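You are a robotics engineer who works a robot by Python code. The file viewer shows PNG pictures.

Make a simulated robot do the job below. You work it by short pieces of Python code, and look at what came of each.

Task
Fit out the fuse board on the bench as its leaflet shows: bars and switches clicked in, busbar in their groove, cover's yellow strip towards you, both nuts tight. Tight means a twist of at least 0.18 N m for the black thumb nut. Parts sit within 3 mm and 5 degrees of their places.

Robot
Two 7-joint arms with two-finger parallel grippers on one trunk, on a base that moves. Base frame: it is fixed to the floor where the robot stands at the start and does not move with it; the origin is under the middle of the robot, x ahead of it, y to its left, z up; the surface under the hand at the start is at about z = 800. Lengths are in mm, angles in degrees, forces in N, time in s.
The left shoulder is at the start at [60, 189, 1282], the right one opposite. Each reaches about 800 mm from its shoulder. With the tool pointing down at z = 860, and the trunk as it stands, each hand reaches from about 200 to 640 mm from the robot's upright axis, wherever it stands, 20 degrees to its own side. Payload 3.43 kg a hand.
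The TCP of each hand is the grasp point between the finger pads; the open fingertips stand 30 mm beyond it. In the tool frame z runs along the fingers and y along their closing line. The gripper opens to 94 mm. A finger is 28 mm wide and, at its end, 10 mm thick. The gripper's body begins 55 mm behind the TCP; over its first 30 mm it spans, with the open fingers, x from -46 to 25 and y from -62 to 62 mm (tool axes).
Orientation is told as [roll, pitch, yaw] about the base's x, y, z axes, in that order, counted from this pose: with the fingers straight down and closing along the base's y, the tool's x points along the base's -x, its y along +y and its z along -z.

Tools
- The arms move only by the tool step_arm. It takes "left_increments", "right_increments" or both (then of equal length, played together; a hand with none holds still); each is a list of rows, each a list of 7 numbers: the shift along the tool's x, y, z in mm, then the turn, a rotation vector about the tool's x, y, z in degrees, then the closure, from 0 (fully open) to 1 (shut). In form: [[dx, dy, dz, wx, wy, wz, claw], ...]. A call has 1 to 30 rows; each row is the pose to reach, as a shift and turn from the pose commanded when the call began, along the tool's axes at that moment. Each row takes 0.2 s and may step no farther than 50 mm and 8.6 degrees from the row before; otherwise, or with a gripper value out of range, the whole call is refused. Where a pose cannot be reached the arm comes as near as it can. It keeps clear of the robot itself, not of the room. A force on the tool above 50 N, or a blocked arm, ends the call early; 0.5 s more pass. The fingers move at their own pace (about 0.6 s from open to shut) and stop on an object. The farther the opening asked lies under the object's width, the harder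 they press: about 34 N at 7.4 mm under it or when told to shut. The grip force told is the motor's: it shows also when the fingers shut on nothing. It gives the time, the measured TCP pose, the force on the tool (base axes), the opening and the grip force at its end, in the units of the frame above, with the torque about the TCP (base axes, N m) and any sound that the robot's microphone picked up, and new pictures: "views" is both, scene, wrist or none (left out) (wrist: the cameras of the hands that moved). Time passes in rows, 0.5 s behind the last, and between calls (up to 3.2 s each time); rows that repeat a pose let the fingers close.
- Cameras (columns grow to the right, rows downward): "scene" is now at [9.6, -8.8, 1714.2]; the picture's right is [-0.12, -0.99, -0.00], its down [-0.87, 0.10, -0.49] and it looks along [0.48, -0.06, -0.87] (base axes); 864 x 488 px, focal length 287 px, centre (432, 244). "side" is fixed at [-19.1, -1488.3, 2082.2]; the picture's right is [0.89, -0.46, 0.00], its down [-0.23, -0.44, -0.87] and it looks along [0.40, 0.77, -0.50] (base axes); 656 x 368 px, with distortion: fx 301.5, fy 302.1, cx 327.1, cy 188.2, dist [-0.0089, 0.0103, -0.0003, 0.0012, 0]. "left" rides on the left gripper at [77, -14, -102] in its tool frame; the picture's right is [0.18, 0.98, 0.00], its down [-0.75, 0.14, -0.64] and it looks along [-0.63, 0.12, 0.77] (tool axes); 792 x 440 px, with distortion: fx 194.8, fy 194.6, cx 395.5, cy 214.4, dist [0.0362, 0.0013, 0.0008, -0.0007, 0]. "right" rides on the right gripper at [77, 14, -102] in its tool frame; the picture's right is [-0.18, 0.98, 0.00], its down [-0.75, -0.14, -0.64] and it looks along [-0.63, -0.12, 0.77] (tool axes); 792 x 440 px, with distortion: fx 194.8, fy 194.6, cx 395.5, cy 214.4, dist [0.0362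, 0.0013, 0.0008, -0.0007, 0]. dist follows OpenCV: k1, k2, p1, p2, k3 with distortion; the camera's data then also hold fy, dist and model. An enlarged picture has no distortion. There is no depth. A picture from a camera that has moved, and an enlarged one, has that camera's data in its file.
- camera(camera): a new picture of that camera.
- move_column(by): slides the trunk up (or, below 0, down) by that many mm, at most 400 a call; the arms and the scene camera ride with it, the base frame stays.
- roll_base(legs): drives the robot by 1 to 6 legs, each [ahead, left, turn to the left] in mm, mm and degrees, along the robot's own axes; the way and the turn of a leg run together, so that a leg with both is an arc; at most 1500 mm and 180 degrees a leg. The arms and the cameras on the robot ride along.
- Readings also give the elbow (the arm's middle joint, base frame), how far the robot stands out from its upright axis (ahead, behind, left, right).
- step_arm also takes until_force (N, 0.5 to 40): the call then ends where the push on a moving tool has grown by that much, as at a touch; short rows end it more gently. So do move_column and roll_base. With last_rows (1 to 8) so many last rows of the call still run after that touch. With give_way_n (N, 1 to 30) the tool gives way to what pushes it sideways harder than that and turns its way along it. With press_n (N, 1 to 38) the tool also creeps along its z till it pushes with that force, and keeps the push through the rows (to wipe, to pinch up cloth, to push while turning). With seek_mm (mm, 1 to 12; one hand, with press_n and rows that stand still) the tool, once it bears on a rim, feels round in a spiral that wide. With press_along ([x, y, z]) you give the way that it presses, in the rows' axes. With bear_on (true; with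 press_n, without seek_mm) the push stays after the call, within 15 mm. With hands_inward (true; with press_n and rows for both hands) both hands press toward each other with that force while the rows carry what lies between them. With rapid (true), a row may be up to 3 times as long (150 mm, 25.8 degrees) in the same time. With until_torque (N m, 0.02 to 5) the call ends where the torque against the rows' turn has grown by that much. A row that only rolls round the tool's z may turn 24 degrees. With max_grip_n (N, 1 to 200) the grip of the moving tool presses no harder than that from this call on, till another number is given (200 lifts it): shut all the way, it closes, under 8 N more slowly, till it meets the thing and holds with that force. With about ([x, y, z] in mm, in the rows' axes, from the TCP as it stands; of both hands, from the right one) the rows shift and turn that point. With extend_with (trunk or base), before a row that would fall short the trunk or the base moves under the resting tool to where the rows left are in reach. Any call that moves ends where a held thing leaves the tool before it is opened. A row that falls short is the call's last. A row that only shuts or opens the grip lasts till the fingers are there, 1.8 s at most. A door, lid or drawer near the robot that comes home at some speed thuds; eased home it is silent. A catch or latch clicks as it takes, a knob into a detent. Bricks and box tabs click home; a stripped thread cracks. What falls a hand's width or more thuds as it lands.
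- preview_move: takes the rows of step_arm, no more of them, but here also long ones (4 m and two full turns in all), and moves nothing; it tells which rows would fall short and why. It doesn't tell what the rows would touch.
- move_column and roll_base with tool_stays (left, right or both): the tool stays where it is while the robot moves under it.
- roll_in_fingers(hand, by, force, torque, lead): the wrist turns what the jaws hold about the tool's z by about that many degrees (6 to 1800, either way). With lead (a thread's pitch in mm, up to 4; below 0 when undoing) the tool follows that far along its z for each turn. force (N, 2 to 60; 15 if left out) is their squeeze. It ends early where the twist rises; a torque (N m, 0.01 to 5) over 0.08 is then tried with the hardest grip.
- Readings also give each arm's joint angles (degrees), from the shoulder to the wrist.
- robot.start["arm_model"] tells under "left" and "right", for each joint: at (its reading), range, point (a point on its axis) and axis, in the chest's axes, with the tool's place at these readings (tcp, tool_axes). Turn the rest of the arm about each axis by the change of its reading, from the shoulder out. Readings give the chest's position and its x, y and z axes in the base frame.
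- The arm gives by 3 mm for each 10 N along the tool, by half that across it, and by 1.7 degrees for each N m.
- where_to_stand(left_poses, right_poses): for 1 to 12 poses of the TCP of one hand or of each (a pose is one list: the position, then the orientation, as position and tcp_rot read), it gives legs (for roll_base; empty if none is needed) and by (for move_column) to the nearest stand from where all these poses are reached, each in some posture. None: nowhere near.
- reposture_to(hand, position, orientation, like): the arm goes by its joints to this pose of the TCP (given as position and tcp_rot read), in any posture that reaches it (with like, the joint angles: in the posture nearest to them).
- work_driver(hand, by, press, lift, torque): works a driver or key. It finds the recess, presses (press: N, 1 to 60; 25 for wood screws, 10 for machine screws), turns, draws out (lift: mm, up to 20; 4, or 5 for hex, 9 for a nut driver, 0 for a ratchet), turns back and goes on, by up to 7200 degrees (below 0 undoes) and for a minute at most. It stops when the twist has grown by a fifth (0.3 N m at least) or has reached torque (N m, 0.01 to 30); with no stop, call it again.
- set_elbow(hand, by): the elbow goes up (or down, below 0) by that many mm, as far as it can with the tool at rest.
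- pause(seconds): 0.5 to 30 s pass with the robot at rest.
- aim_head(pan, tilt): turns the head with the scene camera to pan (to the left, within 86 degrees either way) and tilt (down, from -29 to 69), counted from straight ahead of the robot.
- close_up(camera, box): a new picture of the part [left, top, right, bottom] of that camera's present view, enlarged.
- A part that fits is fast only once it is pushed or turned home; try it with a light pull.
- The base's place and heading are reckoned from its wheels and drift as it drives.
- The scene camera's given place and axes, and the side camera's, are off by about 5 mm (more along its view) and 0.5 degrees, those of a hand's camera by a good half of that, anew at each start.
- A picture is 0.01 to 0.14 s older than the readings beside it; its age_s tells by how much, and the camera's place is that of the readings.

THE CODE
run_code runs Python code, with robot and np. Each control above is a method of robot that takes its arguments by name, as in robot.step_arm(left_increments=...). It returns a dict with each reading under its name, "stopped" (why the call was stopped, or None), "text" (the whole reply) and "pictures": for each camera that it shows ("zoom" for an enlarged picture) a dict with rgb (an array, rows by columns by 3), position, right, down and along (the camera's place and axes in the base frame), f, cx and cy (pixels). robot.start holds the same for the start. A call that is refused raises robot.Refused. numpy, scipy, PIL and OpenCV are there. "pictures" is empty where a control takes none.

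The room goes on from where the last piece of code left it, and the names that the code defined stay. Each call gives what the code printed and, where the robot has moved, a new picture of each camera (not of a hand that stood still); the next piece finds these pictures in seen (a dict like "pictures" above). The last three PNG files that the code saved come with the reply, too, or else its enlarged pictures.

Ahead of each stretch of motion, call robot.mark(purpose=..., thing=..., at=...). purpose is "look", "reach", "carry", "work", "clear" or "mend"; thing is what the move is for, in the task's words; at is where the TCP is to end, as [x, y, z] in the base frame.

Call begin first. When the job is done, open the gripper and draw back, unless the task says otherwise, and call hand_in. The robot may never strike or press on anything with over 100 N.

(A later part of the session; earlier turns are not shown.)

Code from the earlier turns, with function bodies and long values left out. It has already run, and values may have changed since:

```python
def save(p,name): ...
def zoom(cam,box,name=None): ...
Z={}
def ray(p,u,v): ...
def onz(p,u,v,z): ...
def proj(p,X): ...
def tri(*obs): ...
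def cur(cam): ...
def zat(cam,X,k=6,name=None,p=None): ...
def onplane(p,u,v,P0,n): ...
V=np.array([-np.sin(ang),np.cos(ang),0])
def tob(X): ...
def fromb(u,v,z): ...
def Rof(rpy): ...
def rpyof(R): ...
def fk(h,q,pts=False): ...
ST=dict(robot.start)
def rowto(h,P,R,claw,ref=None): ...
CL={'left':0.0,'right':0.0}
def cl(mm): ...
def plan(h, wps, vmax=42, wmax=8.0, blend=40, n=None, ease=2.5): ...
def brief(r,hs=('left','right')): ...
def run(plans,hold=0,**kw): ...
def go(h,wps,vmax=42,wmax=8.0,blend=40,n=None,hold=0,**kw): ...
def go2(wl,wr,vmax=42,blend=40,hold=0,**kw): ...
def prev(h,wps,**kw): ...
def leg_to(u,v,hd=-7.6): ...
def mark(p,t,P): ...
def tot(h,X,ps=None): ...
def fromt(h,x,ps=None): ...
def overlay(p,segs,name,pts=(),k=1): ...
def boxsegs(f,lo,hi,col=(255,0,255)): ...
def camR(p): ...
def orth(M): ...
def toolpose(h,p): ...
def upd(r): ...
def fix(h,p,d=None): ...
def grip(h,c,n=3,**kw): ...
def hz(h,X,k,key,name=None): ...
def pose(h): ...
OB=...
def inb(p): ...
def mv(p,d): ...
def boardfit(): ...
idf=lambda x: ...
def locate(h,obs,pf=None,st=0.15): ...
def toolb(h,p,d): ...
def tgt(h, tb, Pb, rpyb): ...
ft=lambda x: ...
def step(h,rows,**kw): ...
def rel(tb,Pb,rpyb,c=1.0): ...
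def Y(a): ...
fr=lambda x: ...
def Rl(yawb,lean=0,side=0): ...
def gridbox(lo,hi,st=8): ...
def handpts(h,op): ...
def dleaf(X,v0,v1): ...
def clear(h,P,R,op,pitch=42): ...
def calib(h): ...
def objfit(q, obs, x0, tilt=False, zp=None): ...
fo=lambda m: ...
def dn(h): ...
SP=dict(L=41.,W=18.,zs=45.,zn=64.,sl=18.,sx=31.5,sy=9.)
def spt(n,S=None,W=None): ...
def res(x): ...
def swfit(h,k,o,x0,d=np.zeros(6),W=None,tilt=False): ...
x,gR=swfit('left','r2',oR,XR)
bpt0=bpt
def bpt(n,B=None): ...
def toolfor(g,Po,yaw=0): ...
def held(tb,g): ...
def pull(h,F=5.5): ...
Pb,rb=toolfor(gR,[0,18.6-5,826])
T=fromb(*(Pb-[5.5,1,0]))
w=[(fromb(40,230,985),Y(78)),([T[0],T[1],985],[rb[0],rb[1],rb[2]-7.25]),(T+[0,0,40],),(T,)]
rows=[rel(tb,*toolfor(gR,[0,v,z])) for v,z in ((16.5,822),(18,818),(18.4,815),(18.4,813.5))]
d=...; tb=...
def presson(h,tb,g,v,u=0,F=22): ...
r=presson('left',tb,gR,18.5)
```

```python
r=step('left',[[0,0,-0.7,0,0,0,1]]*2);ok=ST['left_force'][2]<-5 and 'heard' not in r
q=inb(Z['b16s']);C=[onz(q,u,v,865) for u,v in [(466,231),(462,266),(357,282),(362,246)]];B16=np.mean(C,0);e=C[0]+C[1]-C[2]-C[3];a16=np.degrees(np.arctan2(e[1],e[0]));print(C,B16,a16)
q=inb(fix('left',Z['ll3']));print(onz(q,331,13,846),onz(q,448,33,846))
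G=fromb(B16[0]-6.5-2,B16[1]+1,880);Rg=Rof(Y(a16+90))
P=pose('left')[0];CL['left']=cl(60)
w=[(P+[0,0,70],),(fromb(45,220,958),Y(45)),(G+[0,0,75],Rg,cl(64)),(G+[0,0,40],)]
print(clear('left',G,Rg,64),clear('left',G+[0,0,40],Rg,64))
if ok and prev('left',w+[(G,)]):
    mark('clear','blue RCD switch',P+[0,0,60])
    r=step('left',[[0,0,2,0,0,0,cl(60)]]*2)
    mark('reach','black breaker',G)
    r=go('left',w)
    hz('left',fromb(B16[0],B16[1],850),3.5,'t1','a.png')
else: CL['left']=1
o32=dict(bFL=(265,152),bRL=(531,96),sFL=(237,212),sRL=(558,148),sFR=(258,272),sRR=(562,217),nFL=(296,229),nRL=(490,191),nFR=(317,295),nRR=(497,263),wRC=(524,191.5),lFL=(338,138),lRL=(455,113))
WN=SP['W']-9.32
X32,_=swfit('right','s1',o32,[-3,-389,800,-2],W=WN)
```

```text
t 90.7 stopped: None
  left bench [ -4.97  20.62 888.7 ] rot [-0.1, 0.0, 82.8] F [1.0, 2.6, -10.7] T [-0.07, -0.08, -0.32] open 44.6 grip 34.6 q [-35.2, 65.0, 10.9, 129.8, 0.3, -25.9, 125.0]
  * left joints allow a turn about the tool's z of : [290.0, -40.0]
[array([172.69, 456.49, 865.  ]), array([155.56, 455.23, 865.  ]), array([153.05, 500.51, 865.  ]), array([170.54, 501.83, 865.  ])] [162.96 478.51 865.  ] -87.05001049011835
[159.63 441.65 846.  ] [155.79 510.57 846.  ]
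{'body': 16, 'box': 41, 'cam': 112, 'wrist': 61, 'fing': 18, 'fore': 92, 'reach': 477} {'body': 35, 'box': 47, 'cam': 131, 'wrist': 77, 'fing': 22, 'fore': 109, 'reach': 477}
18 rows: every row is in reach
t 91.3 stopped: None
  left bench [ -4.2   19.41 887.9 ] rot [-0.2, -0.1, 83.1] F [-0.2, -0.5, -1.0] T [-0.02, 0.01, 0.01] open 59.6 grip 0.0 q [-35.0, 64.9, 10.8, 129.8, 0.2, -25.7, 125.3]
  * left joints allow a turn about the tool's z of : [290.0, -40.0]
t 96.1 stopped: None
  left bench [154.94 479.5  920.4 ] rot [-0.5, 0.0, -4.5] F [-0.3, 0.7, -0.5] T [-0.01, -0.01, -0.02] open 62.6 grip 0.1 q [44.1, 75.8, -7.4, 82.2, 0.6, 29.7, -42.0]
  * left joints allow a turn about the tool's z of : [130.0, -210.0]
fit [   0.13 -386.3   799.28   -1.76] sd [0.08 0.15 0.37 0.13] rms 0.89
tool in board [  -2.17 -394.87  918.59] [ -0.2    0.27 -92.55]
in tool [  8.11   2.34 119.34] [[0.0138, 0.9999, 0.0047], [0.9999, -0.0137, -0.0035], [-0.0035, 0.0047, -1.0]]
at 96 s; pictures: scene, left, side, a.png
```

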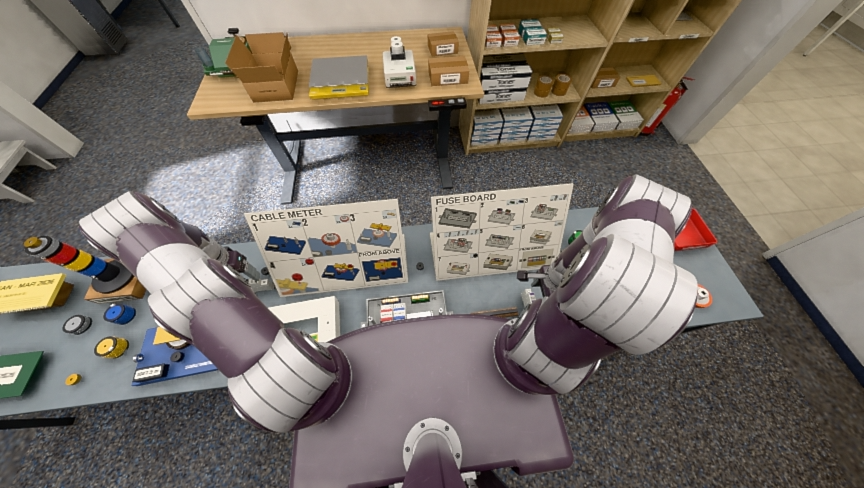

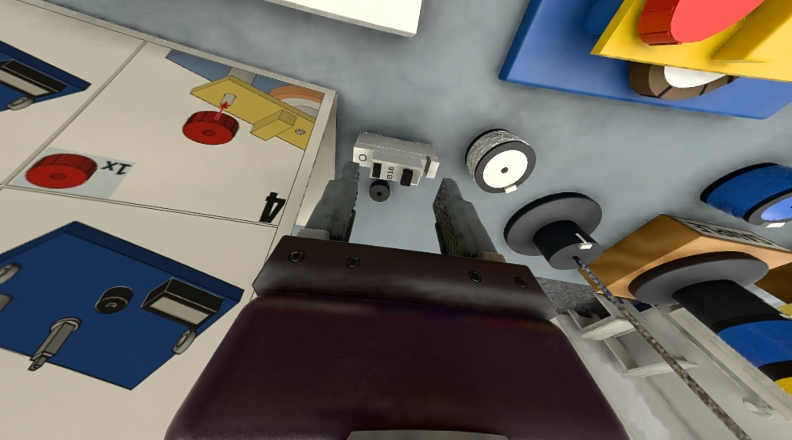

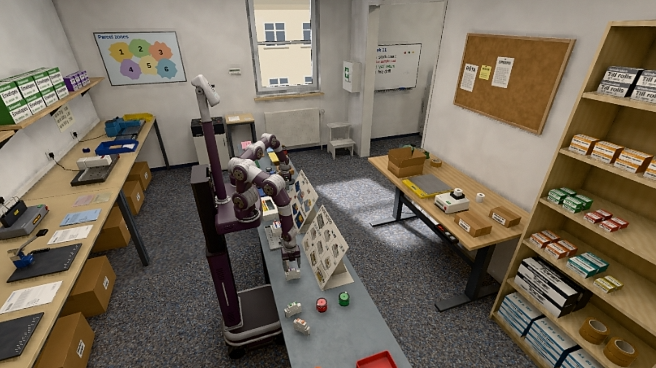

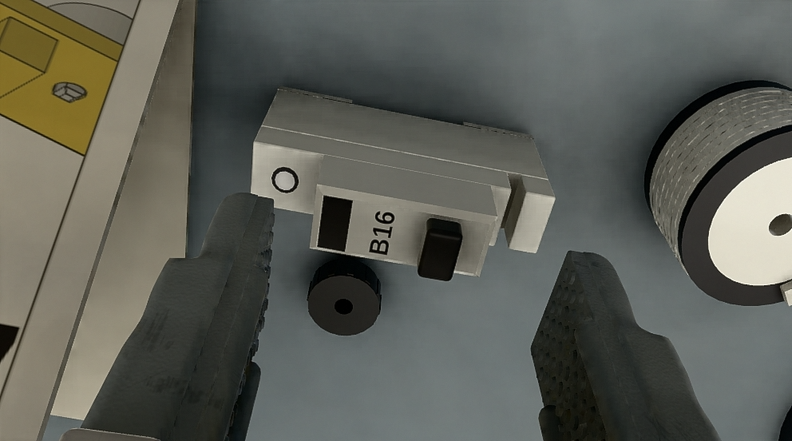

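```python
def pickswitch(h,k,X,xoff,name,op=60):
    tb=toolb(h,Z[k],np.zeros(6));yaw=X[3]+(-90 if h=='right' else 90);Rt=Rof([0,0,yaw])
    T,R=tgt(h,tb,X[:3]-Rt@[xoff,0,79.8],[0,0,yaw])
    mark('reach',name,T)
    r=go(h,[(T+[0,0,24],R,cl(op)),(T,)],vmax=15,blend=8)
    if r['stopped'] or abs(ST[h+'_force'][2])>4: return
    return grip(h,1.0,1)
r=pickswitch('right','s1',X32,7,'purple breaker')
Z['s2']=zoom('right',[310,130,490,230],'a.png')
```

```text
tool in board [  -2.17 -394.87  918.59] [ -0.2    0.27 -92.55]
t 97.6 stopped: None
  right bench [  -0.63 -395.26  878.8 ] rot [0.0, 0.1, -99.2] F [0.1, 0.7, 0.3] T [-0.01, 0.02, -0.02] open 60.0 grip 0.1 q [42.2, 19.9, 85.8, 71.4, 2.8, 3.0, 47.0]
  * right joints allow a turn about the tool's z of : [280.0, -360.0]
t 98.6 stopped: None
  right bench [  -0.02 -395.28  880.5 ] rot [0.1, 0.0, -99.1] F [0.2, 0.0, 0.6] T [0.08, -0.14, 0.03] open 44.4 grip 33.6 q [42.2, 20.1, 85.3, 71.7, 2.3, 2.9, 47.5]
  * left_mean force : [0.04, -0.09, 0.11]
  * right_mean force : [0.15, 0.0, 0.83]
  * right joints allow a turn about the tool's z of : [280.0, -360.0]
at 99 s; pictures: scene, right, side, a.png
```

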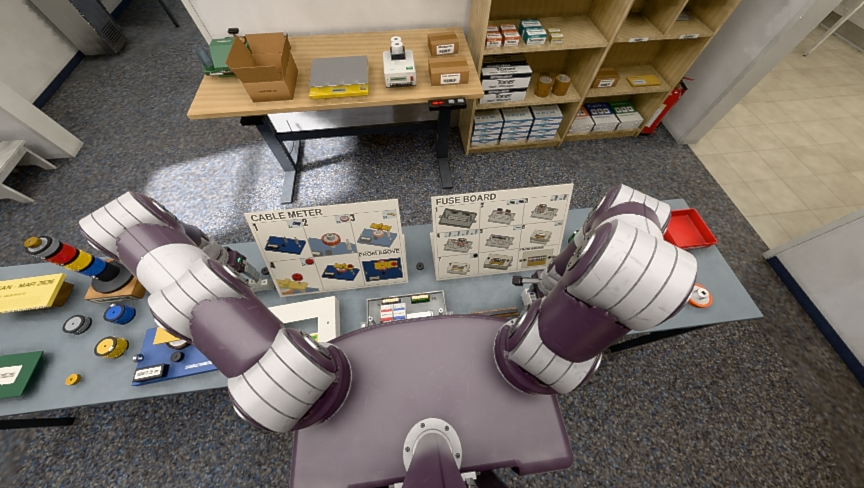

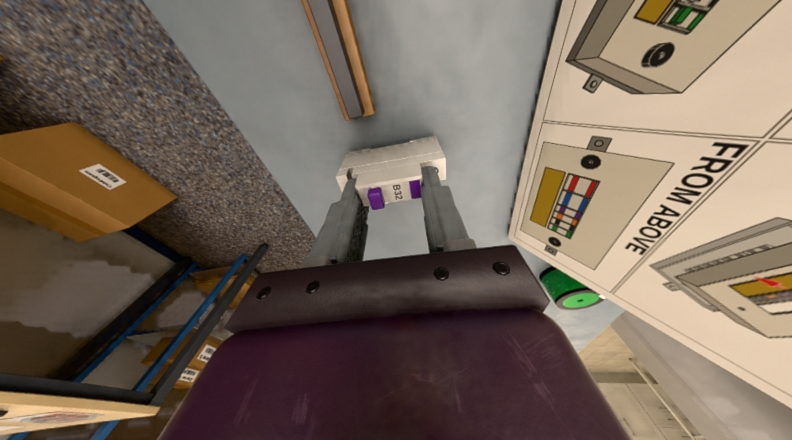

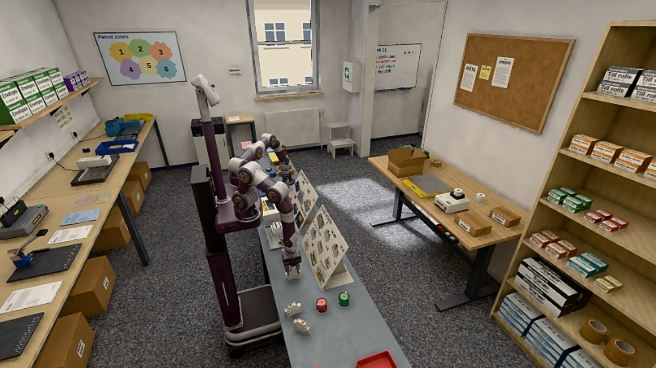

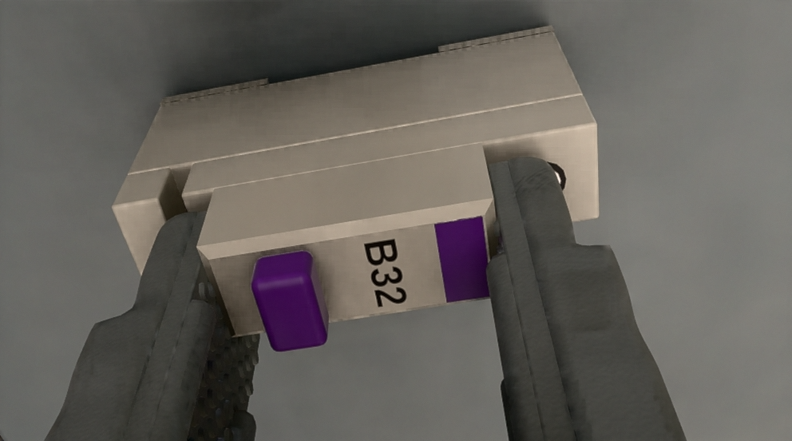

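```python
o=dict(bFL=(163,98),bRL=(551,25),sFL=(113,206),sRL=(597,122),sRR=(599,217),nFL=(197,247),nRL=(492,199),nFR=(234,336),lFL=(268,78),lRL=(439,46),kFL=(213,193),kRL=(483,145))
x,g32=swfit('right','s2',o,X32,W=WN);_=swfit('right','s2',o,X32,W=WN,tilt=True)
OFF={'right':np.array([3.9,-0.2,-1.2]),'left':np.array([2.6,0.4,0.4])}
def carry(h,g,v,via,name,gap=5,zb=826):
    Pb,rb=toolfor(g,[0,v-gap,zb]);T=fromb(*(Pb-OFF[h]));P=pose(h)[0]
    w=[([P[0],P[1],984],)]+via+[([T[0],T[1],984],[rb[0],rb[1],rb[2]-7.35]),(T+[0,0,40],),(T,)]
    c=min(min(x for k,x in clear(h,P_,R_,50).items()) for P_,R_,_ in plan(h,w));print('clearance',c)
    if prev(h,w) and c>10:
        mark('carry',name,T+V*gap-[0,0,zb-806.5])
        pl=plan(h,w[:-1],vmax=40,blend=22);pl+=[(T+[0,0,z],pl[-1][1],1.0) for z in(27,14,5,0)]
        return run({h:pl})
r=carry('right',g32,-9.3,[(fromb(35,-230,984),Y(-90))],'purple breaker')
Z['s3']=zoom('right',[260,0,560,175],'a.png')
Z['s3b']=zoom('right',[300,125,500,255],'b.png')
```

```text
fit [   0.82 -387.24  799.66   -1.37] sd [0.06 0.11 0.21 0.1 ] rms 1.8
tool in board [   0.7  -394.58  879.03] [  0.05   0.12 -91.62]
in tool [ 7.17 -0.15 79.38] [[0.0044, 1.0, 0.002], [1.0, -0.0044, 0.0009], [0.0009, 0.002, -1.0]]
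fit [   0.52 -386.99  799.39   -1.59    0.51    0.41] sd [0.1  0.12 0.22 0.11 0.13 0.12] rms 1.43
tool in board [   0.7  -394.58  879.03] [  0.05   0.12 -91.62]
in tool [ 7.41 -0.46 79.66] [[0.0005, 1.0, -0.0068], [1.0, -0.0004, 0.008], [0.008, -0.0068, -0.9999]]
clearance 102
16 rows: every row is in reach
t 103.1 stopped: None
  right bench [ -3.71 -21.38 902.9 ] rot [0.0, -0.3, -98.0] F [0.1, -1.1, -0.7] T [-0.02, -0.04, 0.01] open 44.4 grip 34.1 q [-49.0, 19.9, 77.6, 75.2, -0.6, 7.5, 140.3]
  * right joints allow a turn about the tool's z of : [190.0, -360.0]
at 103 s; pictures: scene, right, side, a.png, b.png
```

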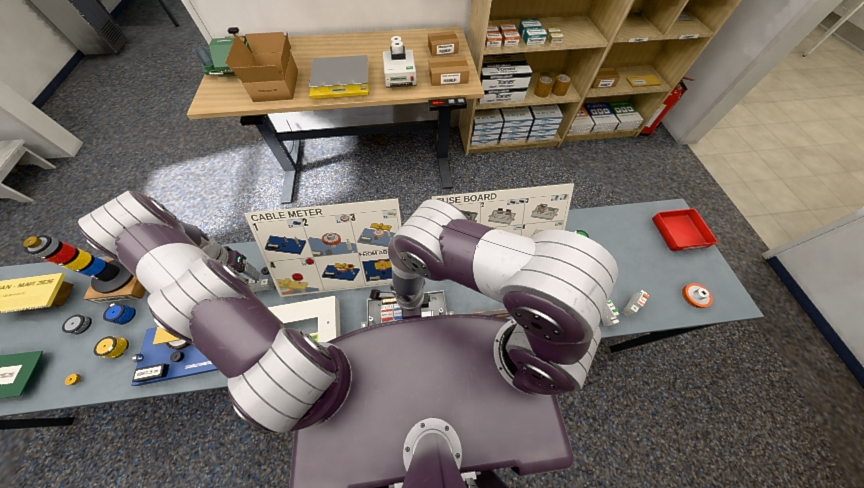

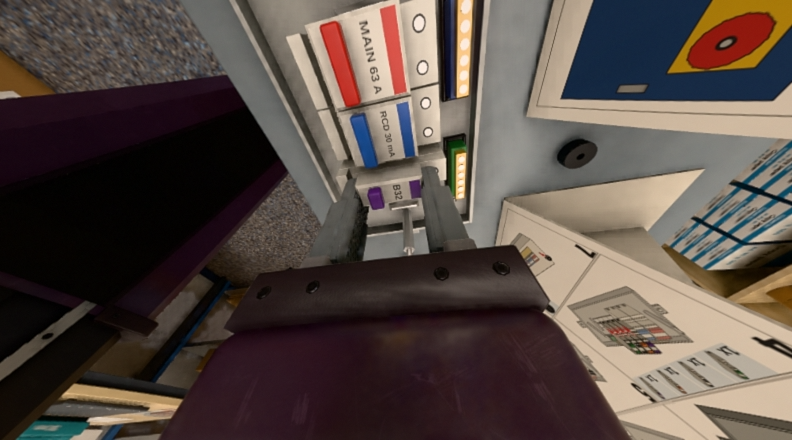

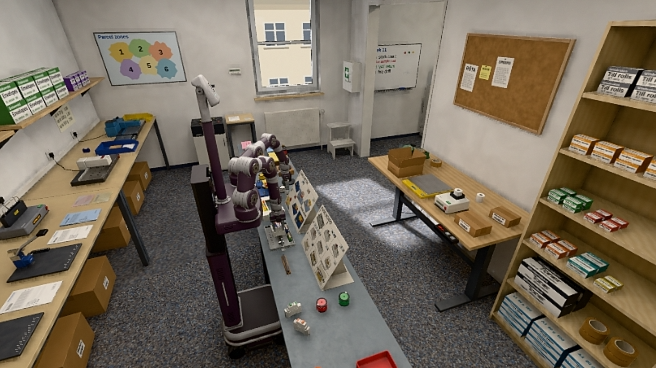

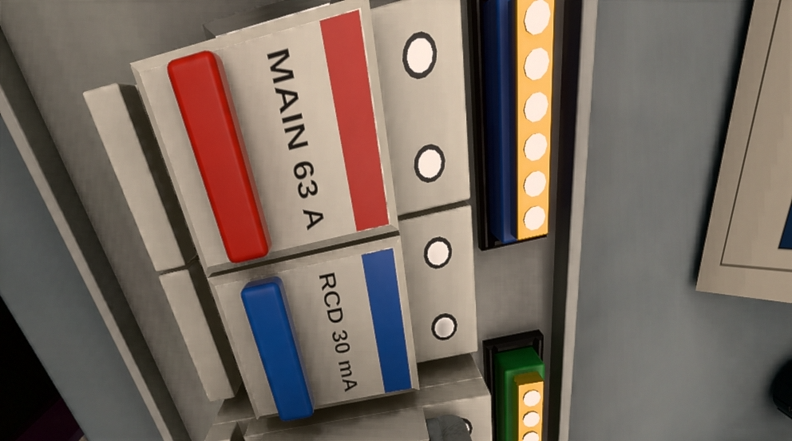

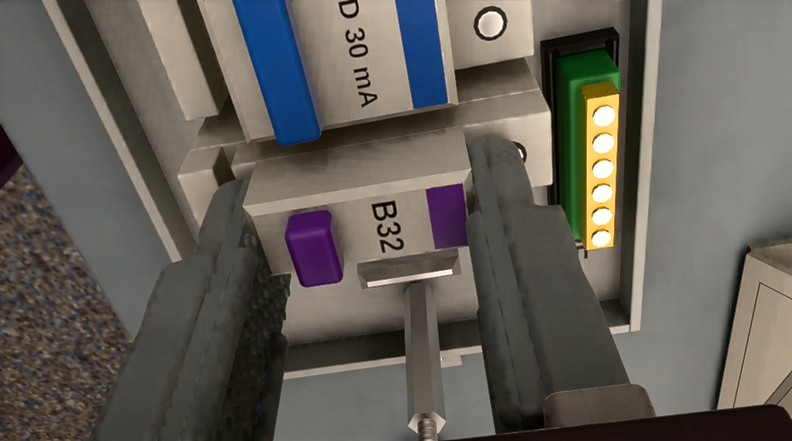

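```python
PT=18.64;SV={1:3*PT,2:PT,3:-.5*PT,4:-1.5*PT,5:-2.5*PT,6:-3.5*PT};ZS=806.4
def bpt(n,B=None):
    if n[0] in 'BG' and n[1].isdigit(): return np.array([61.1,(47 if n[0]=='B' else -47)+20-8*(int(n[1])-1),834.1])
    if n[0]=='W': return np.array([SP['sx'],(4.5-int(n[1]))*PT,ZS+SP['zs']+.2])
    if n[0]=='S': i=int(n[1]);return spt(n[2:],W=None if i<3 else WN)+[0,SV[i],ZS]
    return bpt0(n,B)
ob=[('s3',dict(W1=(420,55),W2=(429.5,163),W3=(438,253),W4=(444,326.5),B2=(536.5,64),B6=(534,217.5),S1sFL=(83,92),S1nFL=(131,63),PFLb=(484,340),PRLt=(542,331))),('s3b',dict(G1=(604,116),G6=(601.5,238),S2nRR=(457,104),S2nFR=(248,142),S2sRR=(535,56),cRR=(641,330)))]
d,tb=locate('right',ob);held(tb,g32)
x,_=swfit('right','s3b',dict(sFL=(178,177),sRL=(551,112),sRR=(552,185),nFL=(243,208),nRL=(470,170),nFR=(272,276),kFL=(256,166),kRL=(463,128)),[0,-14,824,0],d=d,W=WN)
rows=[rel(tb,*toolfor(g32,[0,v,z])) for v,z in ((-11.7,820),(-10,817),(-9.6,814.5),(-9.6,813))]
r=step('right',rows,until_force=5)
Z['s4']=zoom('right',[260,0,560,175],'a.png')
Z['s4b']=zoom('right',[300,125,500,255],'b.png')
```

```text
delta [ 4.47 -1.78 -0.35 -0.01  0.02 -0.19] rms 0.76 max 2.46
tool in board [  0.2  -20.76 903.79] [ -0.13  -0.16 -90.66]
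held part at [ -0.05 -13.8  824.39] [-0.27  0.18 -0.41]
fit [  0.19 -14.01 824.16  -0.22] sd [0.08 0.17 0.3  0.15] rms 1.21
tool in board [  0.2  -20.76 903.79] [ -0.13  -0.16 -90.66]
in tool [ 6.96  0.09 79.61] [[0.0077, 1.0, -0.0027], [1.0, -0.0077, -0.0023], [-0.0023, -0.0027, -1.0]]
t 104.1 stopped: None
  right bench [ -3.96 -17.18 894.2 ] rot [0.4, 0.2, -97.6] F [-0.7, -0.5, -1.2] T [-0.03, -0.04, -0.02] open 44.4 grip 33.9 q [-49.5, 22.1, 77.8, 73.2, -1.9, 6.4, 141.6]
  * right joints allow a turn about the tool's z of : [190.0, -360.0]
at 104 s; pictures: scene, right, side, a.png, b.png
```

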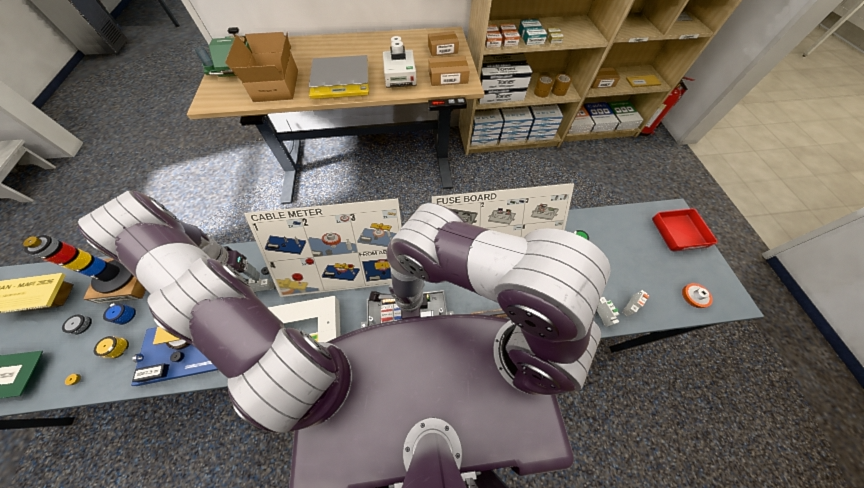

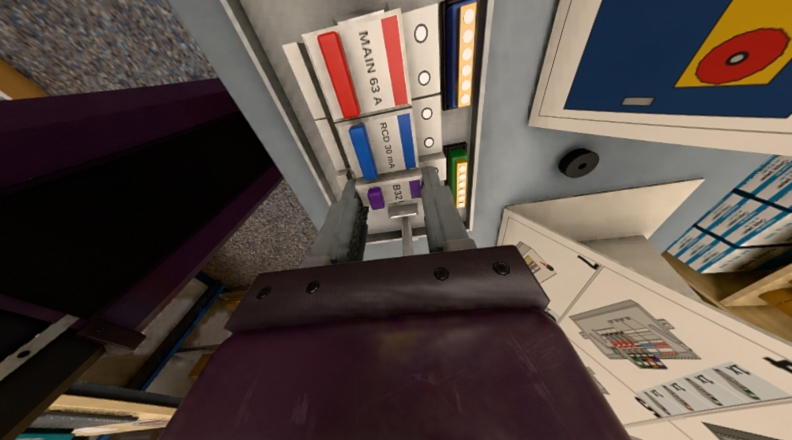

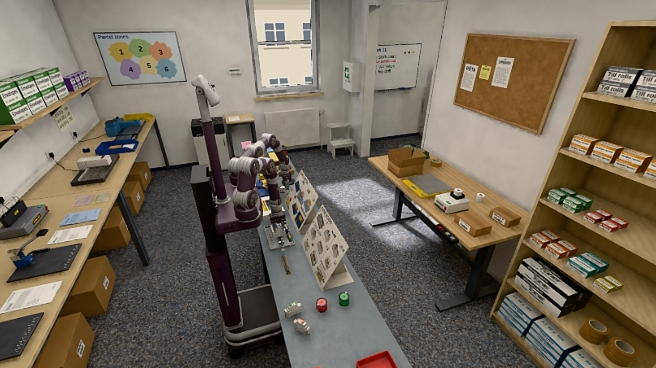

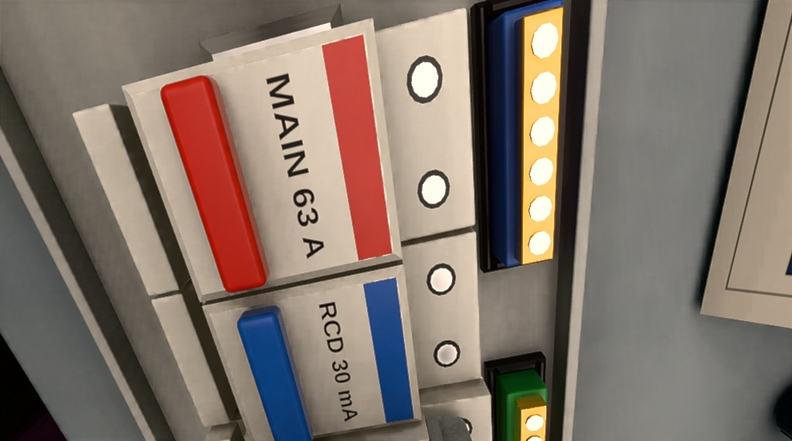

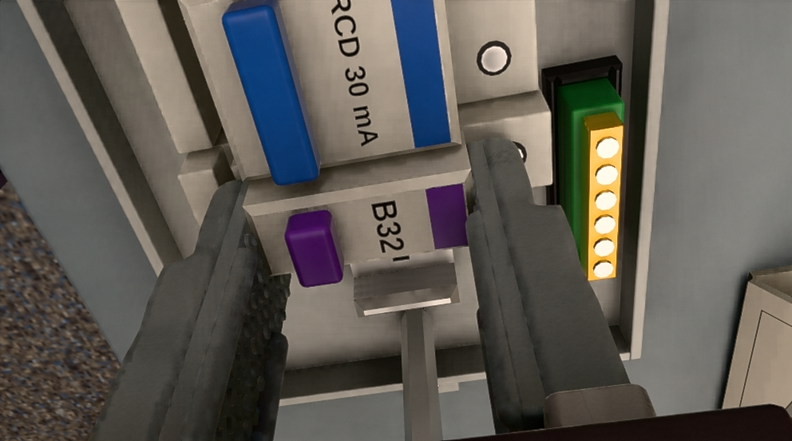

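```python
ob=[('s4',dict(W1=(424.5,79),W2=(433.5,189),W3=(441,279),W4=(447,353.5),B1=(545,41),B6=(540,243),S1sFL=(73,112),S1nFL=(122,87),S1nRL=(373,18),PFLb=(485,361),PRLt=(544,352))),('s4b',dict(G1=(607.5,147.5),G6=(603.5,269.5),S2nRR=(461,143),S2nFR=(245,179),S2sRR=(539,90),cRR=(641,358)))]
d,tb=locate('right',ob);held(tb,g32)
def pull(h,F=7):
    z=(ST[h+'_force'][2]+F)*0.32
    r=step(h,[[0,0,-z/2,0,0,0,1],[0,0,-z,0,0,0,1],[0,0,-z,0,0,0,1]])
    return (z if ST[h+'_force'][2]<-4.5 and 'heard' not in r else None)
mark('work','purple breaker',fromb(-4,-16,887))
r=presson('right',tb,g32,-9.35)
z=None
if 'heard' in r: z=pull('right',7.5)
Z['s5']=zoom('right',[280,80,520,255],'a.png')
Z['b20s']=zat('scene',fromb(-50,-670,850),7,'b.png')
```

```text
delta [ 4.93 -0.2  -1.2  -0.05 -0.01 -0.21] rms 0.89 max 3.56
tool in board [  0.65 -17.1  894.23] [  0.45   0.2  -90.14]
held part at [  1.13  -9.65 814.87] [ 0.08 -0.4   0.11]
t 106.3 stopped: stopped in row 9 (right hand): the force on the tool changed by as much as was asked; the commanded pose now lies on the row's line, as far along as the tool got
  right bench [ -3.02 -17.45 887.4 ] rot [0.0, 0.2, -97.6] F [0.6, 0.1, -1.7] T [-0.06, -0.11, -0.03] open 44.4 grip 34.1 q [-49.4, 24.5, 77.1, 72.2, 0.7, 5.9, 139.0]
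  * right joints allow a turn about the tool's z of : [190.0, -310.0]
  * heard : snap
  * stopped in row 9 (right hand) : the force on the tool changed by as much as was asked; the commanded pose now lies on the row's line, as far along as the tool got
bottom 806.567531459195
t 107.0 stopped: None
  right bench [ -3.13 -17.37 887.4 ] rot [0.1, 0.1, -97.6] F [2.5, -2.9, -3.8] T [-0.09, -0.16, -0.07] open 44.4 grip 34.2 q [-49.6, 24.5, 77.0, 72.4, 0.0, 5.8, 139.9]
  * right joints allow a turn about the tool's z of : [190.0, -310.0]
at 107 s; pictures: scene, right, side, a.png, b.png
```

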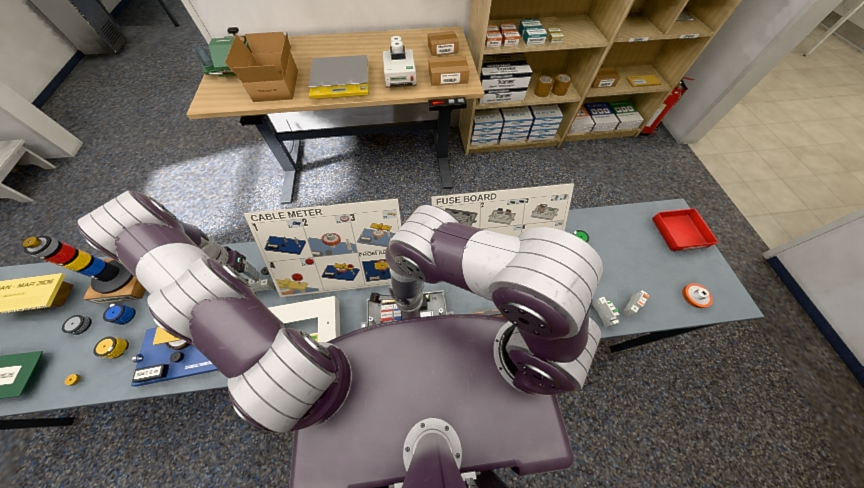

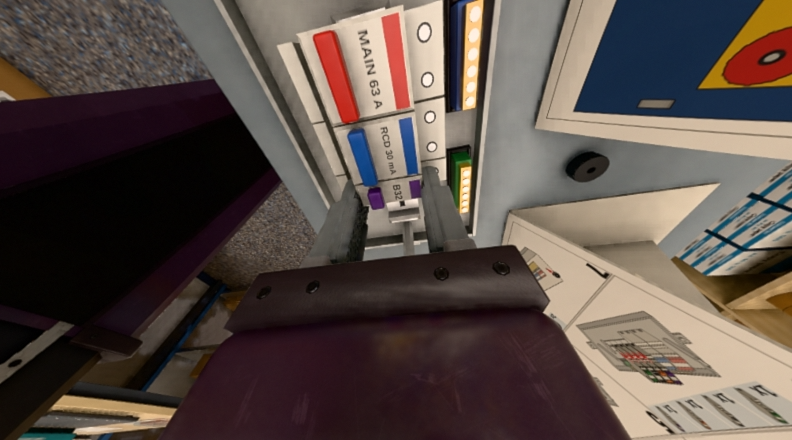

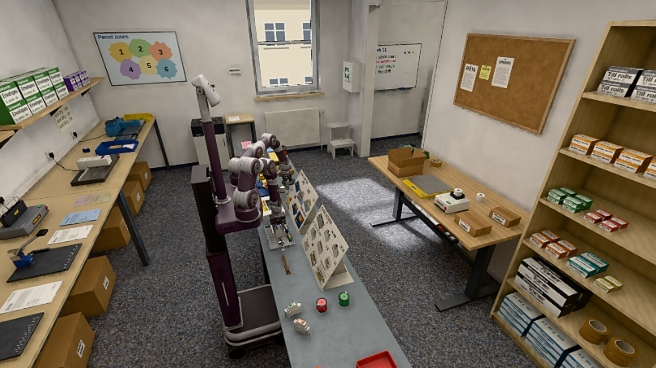

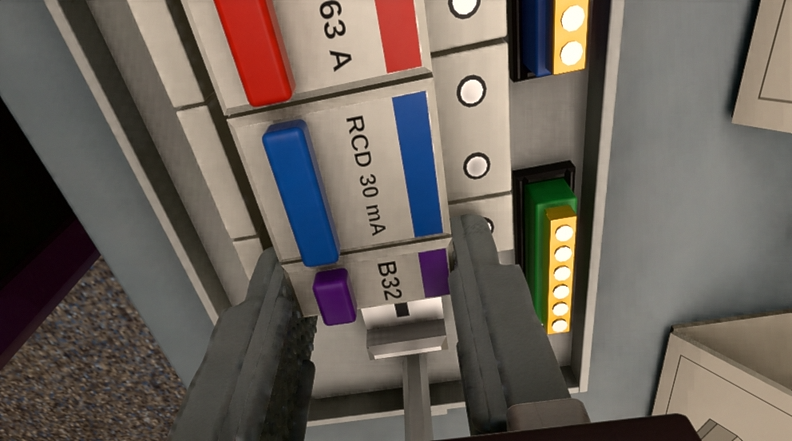

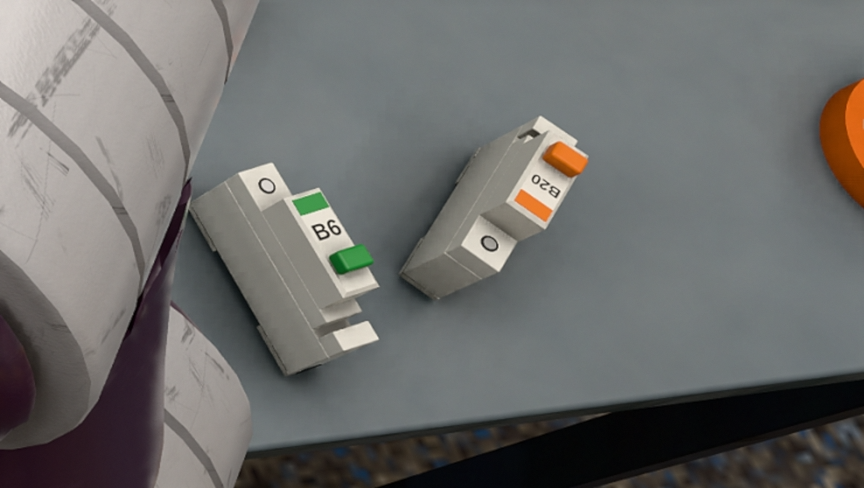

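```python
r=step('right',[[0,0,-1.0,0,0,0,1]]*2);ok=ST['right_force'][2]<-5 and 'heard' not in r
q=inb(Z['b20s'])
X20=objfit(q,[(spt(n,W=WN),uv) for n,uv in dict(nRL=(506,202),nRR=(546,228),nFL=(550,130),sRL=(461,245),sRR=(499,272),bRL=(400,274),bRR=(437,300),sFL=(540,117),wRC=(489,243)).items()],[-45,-724,800,135],zp=(801,0.1))
X6=objfit(q,[(spt(n,W=WN),uv) for n,uv in dict(nRL=(283,199),nRR=(319,188),nFL=(343,298),nFR=(379,286),sRL=(238,174),sRR=(272,163),sFL=(343,351),sFR=(379,339),bFL=(286,377),wRC=(267,186)).items()],[-53,-612,800,20],zp=(801,0.1))
def hover(h,X,xoff,name,via,done,op=64,dz=2.5):
    yaw=X[3]+(-90 if h=='right' else 90);G=fromb(*(np.r_[X[:2],799.5]-Rof([0,0,yaw])@[xoff,0,80]));P=pose(h)[0];c0=CL[h];CL[h]=cl(58)
    w=[([P[0],P[1],955],)]+via+[(G+[0,0,75],Y(yaw),cl(op)),(G+[0,0,40],)]
    if prev(h,w+[(G,)]):
        mark('clear',done,P+[0,0,60]);r=step(h,[[0,0,dz,0,0,0,cl(58)]]*2)
        mark('reach',name,G);return go(h,w)
    CL[h]=c0
if ok:
    r=hover('right',X20,7,'orange breaker',[(fromb(35,-260,955),Y(-45))],'purple breaker')
    hz('right',fromb(X20[0],X20[1],850),3.5,'o1','a.png')
```

```text
t 107.5 stopped: None
  right bench [ -3.03 -17.35 887.4 ] rot [0.1, 0.1, -97.6] F [3.7, -3.3, -7.8] T [-0.08, -0.18, -0.03] open 44.4 grip 33.8 q [-49.6, 24.5, 77.0, 72.5, -0.1, 5.7, 140.1]
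  * right joints allow a turn about the tool's z of : [190.0, -310.0]
fit [ -25.07 -714.46  800.92  145.88] sd [0.15 0.19 0.1  0.25] rms 26.21
fit [ -47.75 -615.44  800.99    9.72] sd [0.14 0.16 0.1  0.24] rms 0.51
24 rows: every row is in reach
t 108.3 stopped: None
  right bench [ -5.56 -15.77 885.6 ] rot [0.0, 0.1, -97.6] F [0.6, -0.3, 0.0] T [-0.01, 0.02, 0.01] open 58.1 grip 0.0 q [-49.9, 24.8, 77.0, 72.2, 0.4, 5.8, 139.8]
  * right joints allow a turn about the tool's z of : [190.0, -310.0]
t 113.8 stopped: None
  right bench [ -19.59 -711.34  921.8 ] rot [0.2, 0.0, 48.2] F [0.4, -0.3, -0.4] T [0.01, -0.01, 0.02] open 64.1 grip 0.0 q [71.3, 62.0, 37.5, 35.4, -0.1, 45.3, -126.7]
  * right joints allow a turn about the tool's z of : [290.0, -40.0]
at 114 s; pictures: scene, right, side, a.png
```

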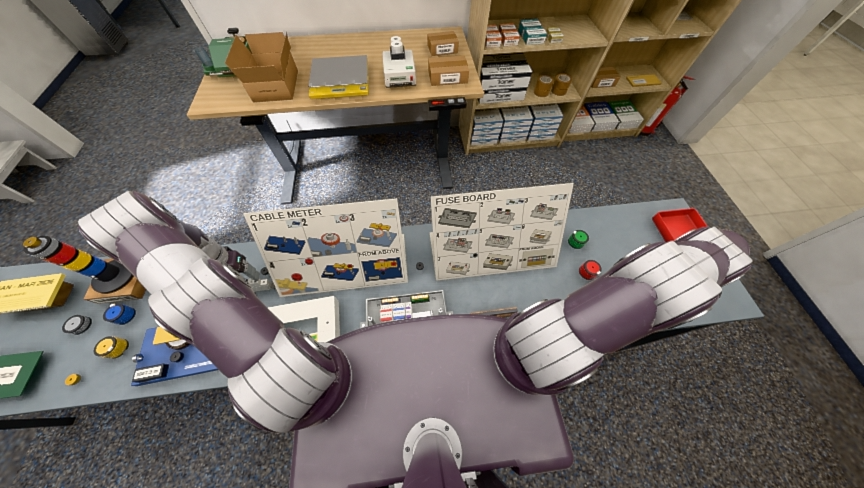

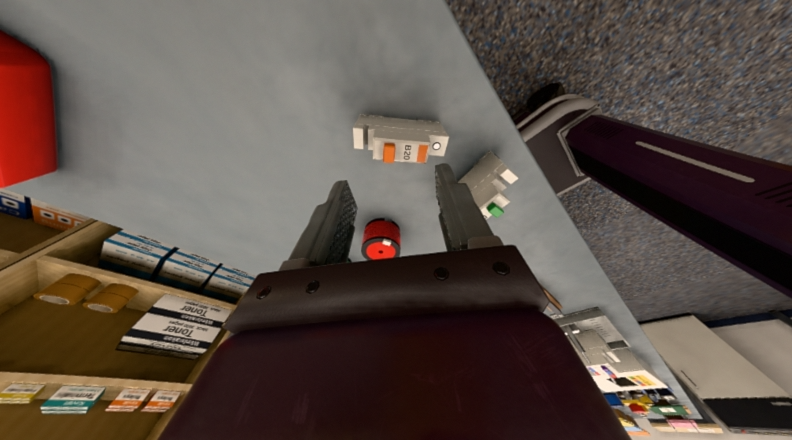

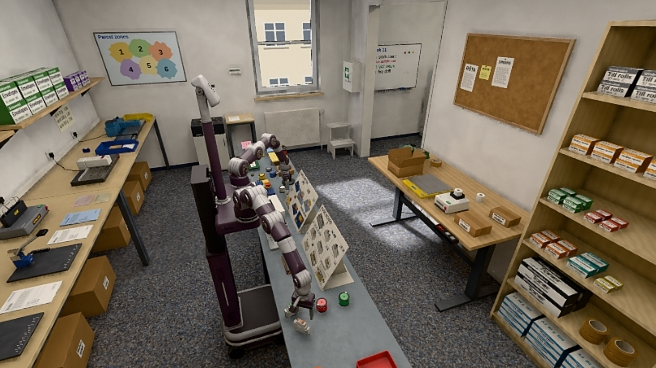

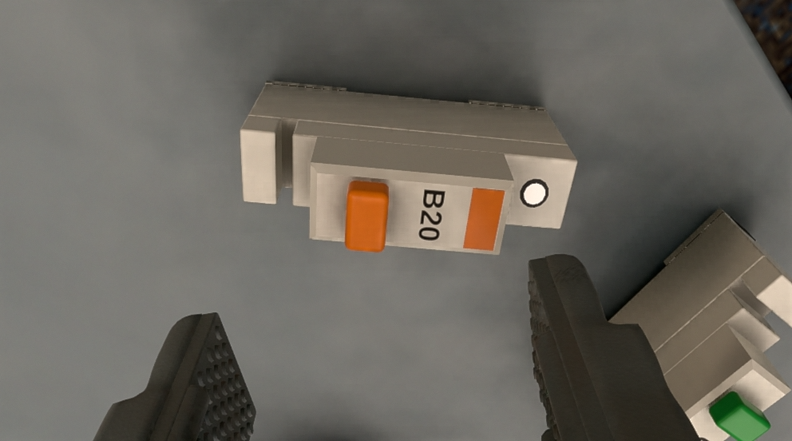

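```python
o=dict(bFL=(267,81),bRL=(545,108),sFL=(241,129),sRL=(577,159),sFR=(243,201),sRR=(561,228),nFL=(310,163),nRL=(514,181),nFR=(309,238),nRR=(499,254),wRC=(534,193),lFL=(347,89),lRL=(470,100))
X20,_=swfit('right','o1',o,[-35,-722,800,135],W=WN)
if abs(X20[2]-800)<4:
    tb=toolb('right',Z['o1'],np.zeros(6));yaw=X20[3]-90
    T,R=tgt('right',tb,X20[:3]-Rof([0,0,yaw])@[7,0,79.8],[0,0,yaw])
    mark('reach','orange breaker',T)
    r=go('right',[(T+[0,0,30],R,cl(62)),(T,)],vmax=15,blend=6)
    if not r['stopped'] and abs(ST['right_force'][2])<4: r=grip('right',1.0,1)
    Z['o2']=zoom('right',[310,130,490,230],'a.png')
```

```text
fit [ -37.22 -720.37  800.47  130.09] sd [0.1  0.11 0.36 0.12] rms 0.73
tool in board [ -19.2  -711.14  921.54] [ 0.24 -0.   55.72]
in tool [ 17.78   9.18 121.11] [[-0.2695, 0.963, -0.0001], [0.963, 0.2695, 0.0042], [0.004, 0.0011, -1.0]]
tool in board [ -19.2  -711.14  921.54] [ 0.24 -0.   55.72]
t 115.5 stopped: None
  right bench [ -30.3  -714.99  878.5 ] rot [0.0, -0.1, 32.7] F [0.1, -0.2, 1.8] T [0.0, 0.04, 0.02] open 61.1 grip 0.1 q [72.7, 70.5, 36.0, 29.1, 0.1, 44.4, -112.7]
  * right joints allow a turn about the tool's z of : [280.0, -60.0]
t 116.6 stopped: None
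  right bench [ -30.71 -713.43  879.2 ] rot [0.0, -0.1, 32.7] F [0.4, -0.4, 1.6] T [0.03, 0.05, 0.0] open 44.3 grip 33.8 q [72.7, 70.4, 36.0, 29.2, 0.1, 44.3, -112.7]
  * left_mean force : [0.2, -0.06, 0.08]
  * right_mean force : [0.04, 0.09, 0.91]
  * right joints allow a turn about the tool's z of : [280.0, -60.0]
at 117 s; pictures: scene, right, side, a.png
```

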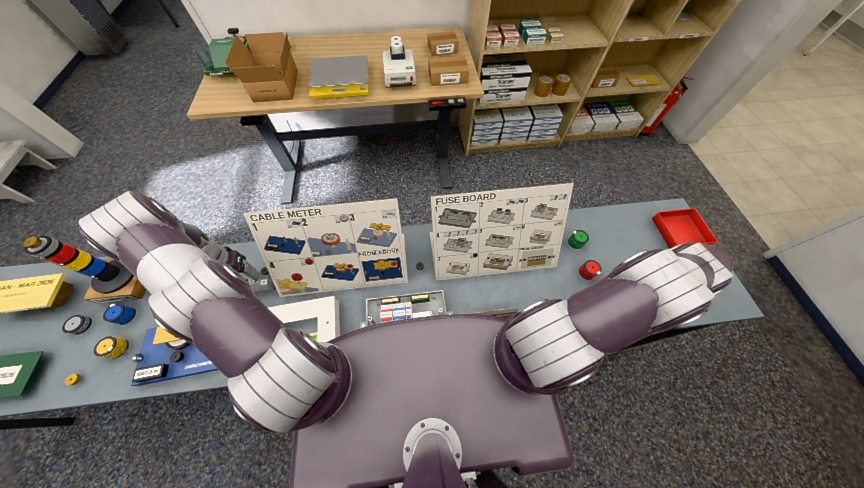

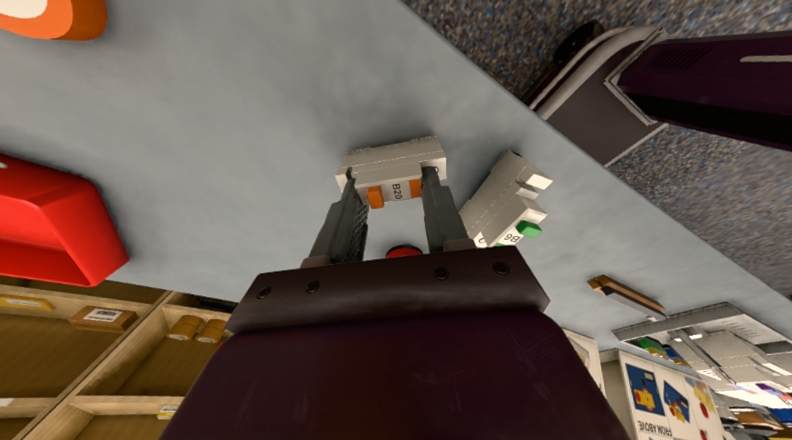

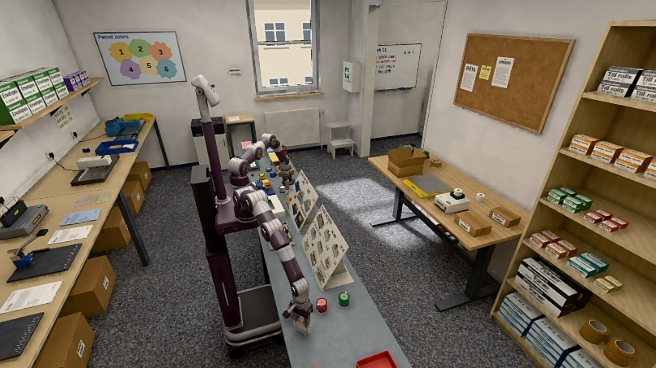

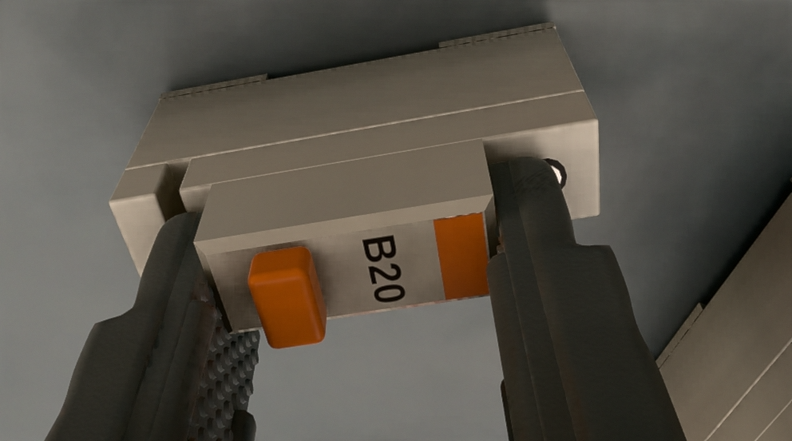

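```python
o=dict(bFL=(161,94),bRL=(553,22),sFL=(109,201),sRL=(599,118),sRR=(600,214),nFL=(193,241),nRL=(493,194),nFR=(231,332),lFL=(267,74),lRL=(439,42),kFL=(212,184),kRL=(483,139))
x,g20=swfit('right','o2',o,X20,W=WN)
OFF['right']=np.array([4.2,-0.3,-0.9])
r=carry('right',g20,SV[4],[(fromb(40,-280,984),Y(-55))],'orange breaker',gap=4.5,zb=824)
Z['o3']=zoom('right',[260,0,560,175],'a.png')
Z['o3b']=zoom('right',[300,125,500,255],'b.png')
```

```text
fit [ -36.9  -719.25  801.05  130.2 ] sd [0.1  0.07 0.2  0.1 ] rms 1.24
tool in board [ -30.36 -713.69  879.75] [ 0.    0.11 40.3 ]
in tool [ 8.43 -0.01 78.72] [[-0.0017, 1.0, 0.002], [1.0, 0.0017, 0.0001], [0.0001, 0.002, -1.0]]
clearance 115
24 rows: every row is in reach
t 122.7 stopped: None
  right bench [ -3.93 -40.07 902.5 ] rot [0.1, -0.1, -97.1] F [-0.2, 0.7, -0.5] T [0.0, -0.01, -0.01] open 44.3 grip 33.9 q [-46.4, 17.8, 79.8, 77.2, -2.3, 5.0, 138.5]
  * right joints allow a turn about the tool's z of : [200.0, -360.0]
at 123 s; pictures: scene, right, side, a.png, b.png
```

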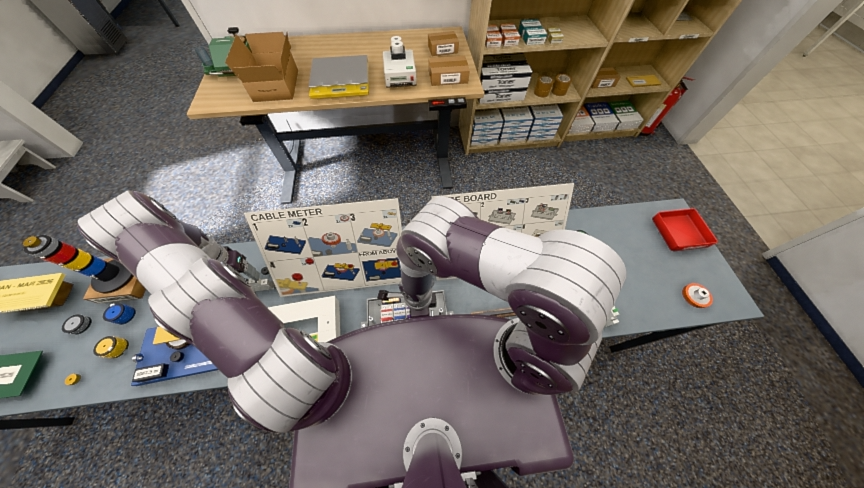

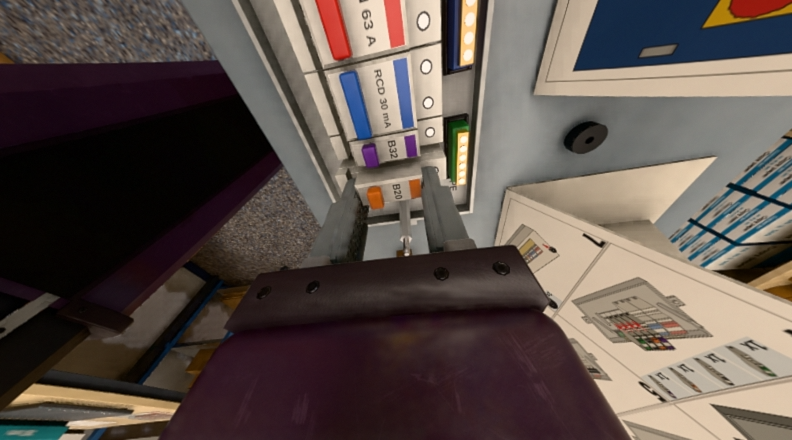

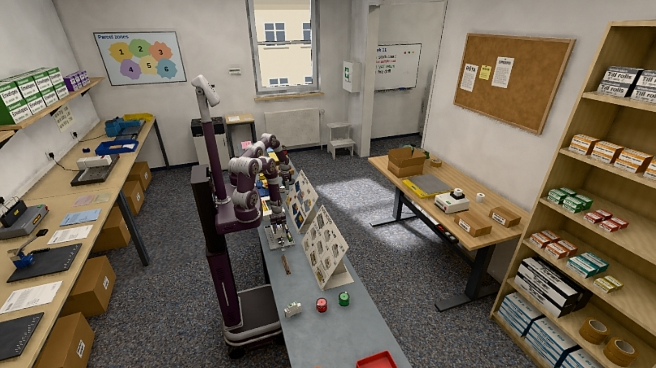

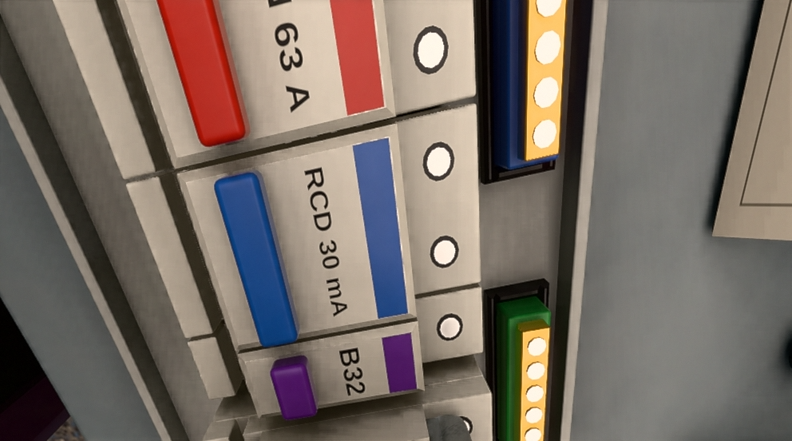

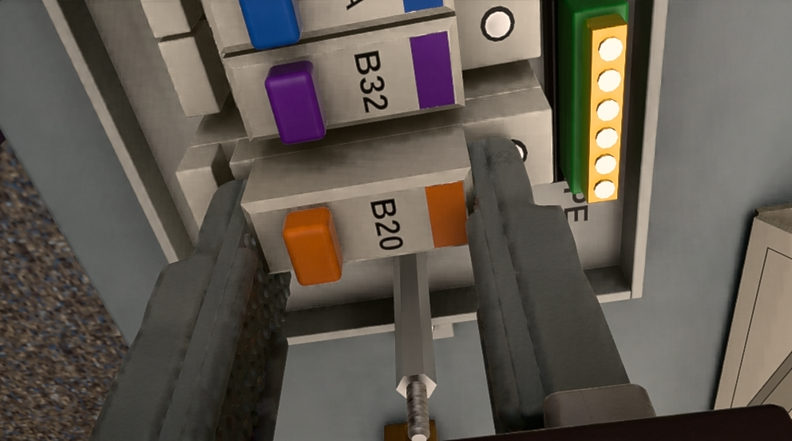

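```python
ob=[('o3',dict(W2=(431,50),W3=(438.5,161.5),W4=(444.5,252),W5=(449.5,327),B4=(548,47.5),B6=(545,134),S2sFL=(126,183),S2nFL=(177,173),PFLb=(486,290),PRLt=(549,280),NFRb=(482,184))),('o3b',dict(G1=(610.5,48),G6=(604,188.5),S3nRR=(464,104),S3nFR=(250,141),S3sRR=(540,57),cRR=(642,297)))]
d,tb=locate('right',ob);held(tb,g20)
def closegap(h,tb,g,v):
    P=tb[0]+tb[1]@g[0];v-=0.2
    rows=[rel(tb,*toolfor(g,[0,P[1]+(v-P[1])*a,P[2]+(812.5-P[2])*b])) for a,b in ((.55,.35),(.9,.65),(1,.88),(1,1))]
    return step(h,rows,until_force=5)
r=closegap('right',tb,g20,SV[4])
Z['o4']=zoom('right',[260,0,560,175],'a.png')
Z['o4b']=zoom('right',[300,125,500,255],'b.png')
```

```text
delta [ 3.04 -1.21  0.42  0.01  0.04 -0.16] rms 0.66 max 1.48
tool in board [ -0.75 -40.29 901.7 ] [  0.15  -0.09 -89.65]
held part at [ -0.62 -31.99 822.97] [-0.2  -0.14  0.26]
t 124.3 stopped: None
  right bench [ -4.04 -37.77 891.5 ] rot [0.2, 0.2, -97.6] F [0.2, 0.2, -1.0] T [0.03, -0.01, -0.01] open 44.3 grip 34.5 q [-46.5, 20.7, 79.7, 75.2, 1.4, 4.0, 135.4]
  * right joints allow a turn about the tool's z of : [200.0, -360.0]
at 124 s; pictures: scene, right, side, a.png, b.png
```

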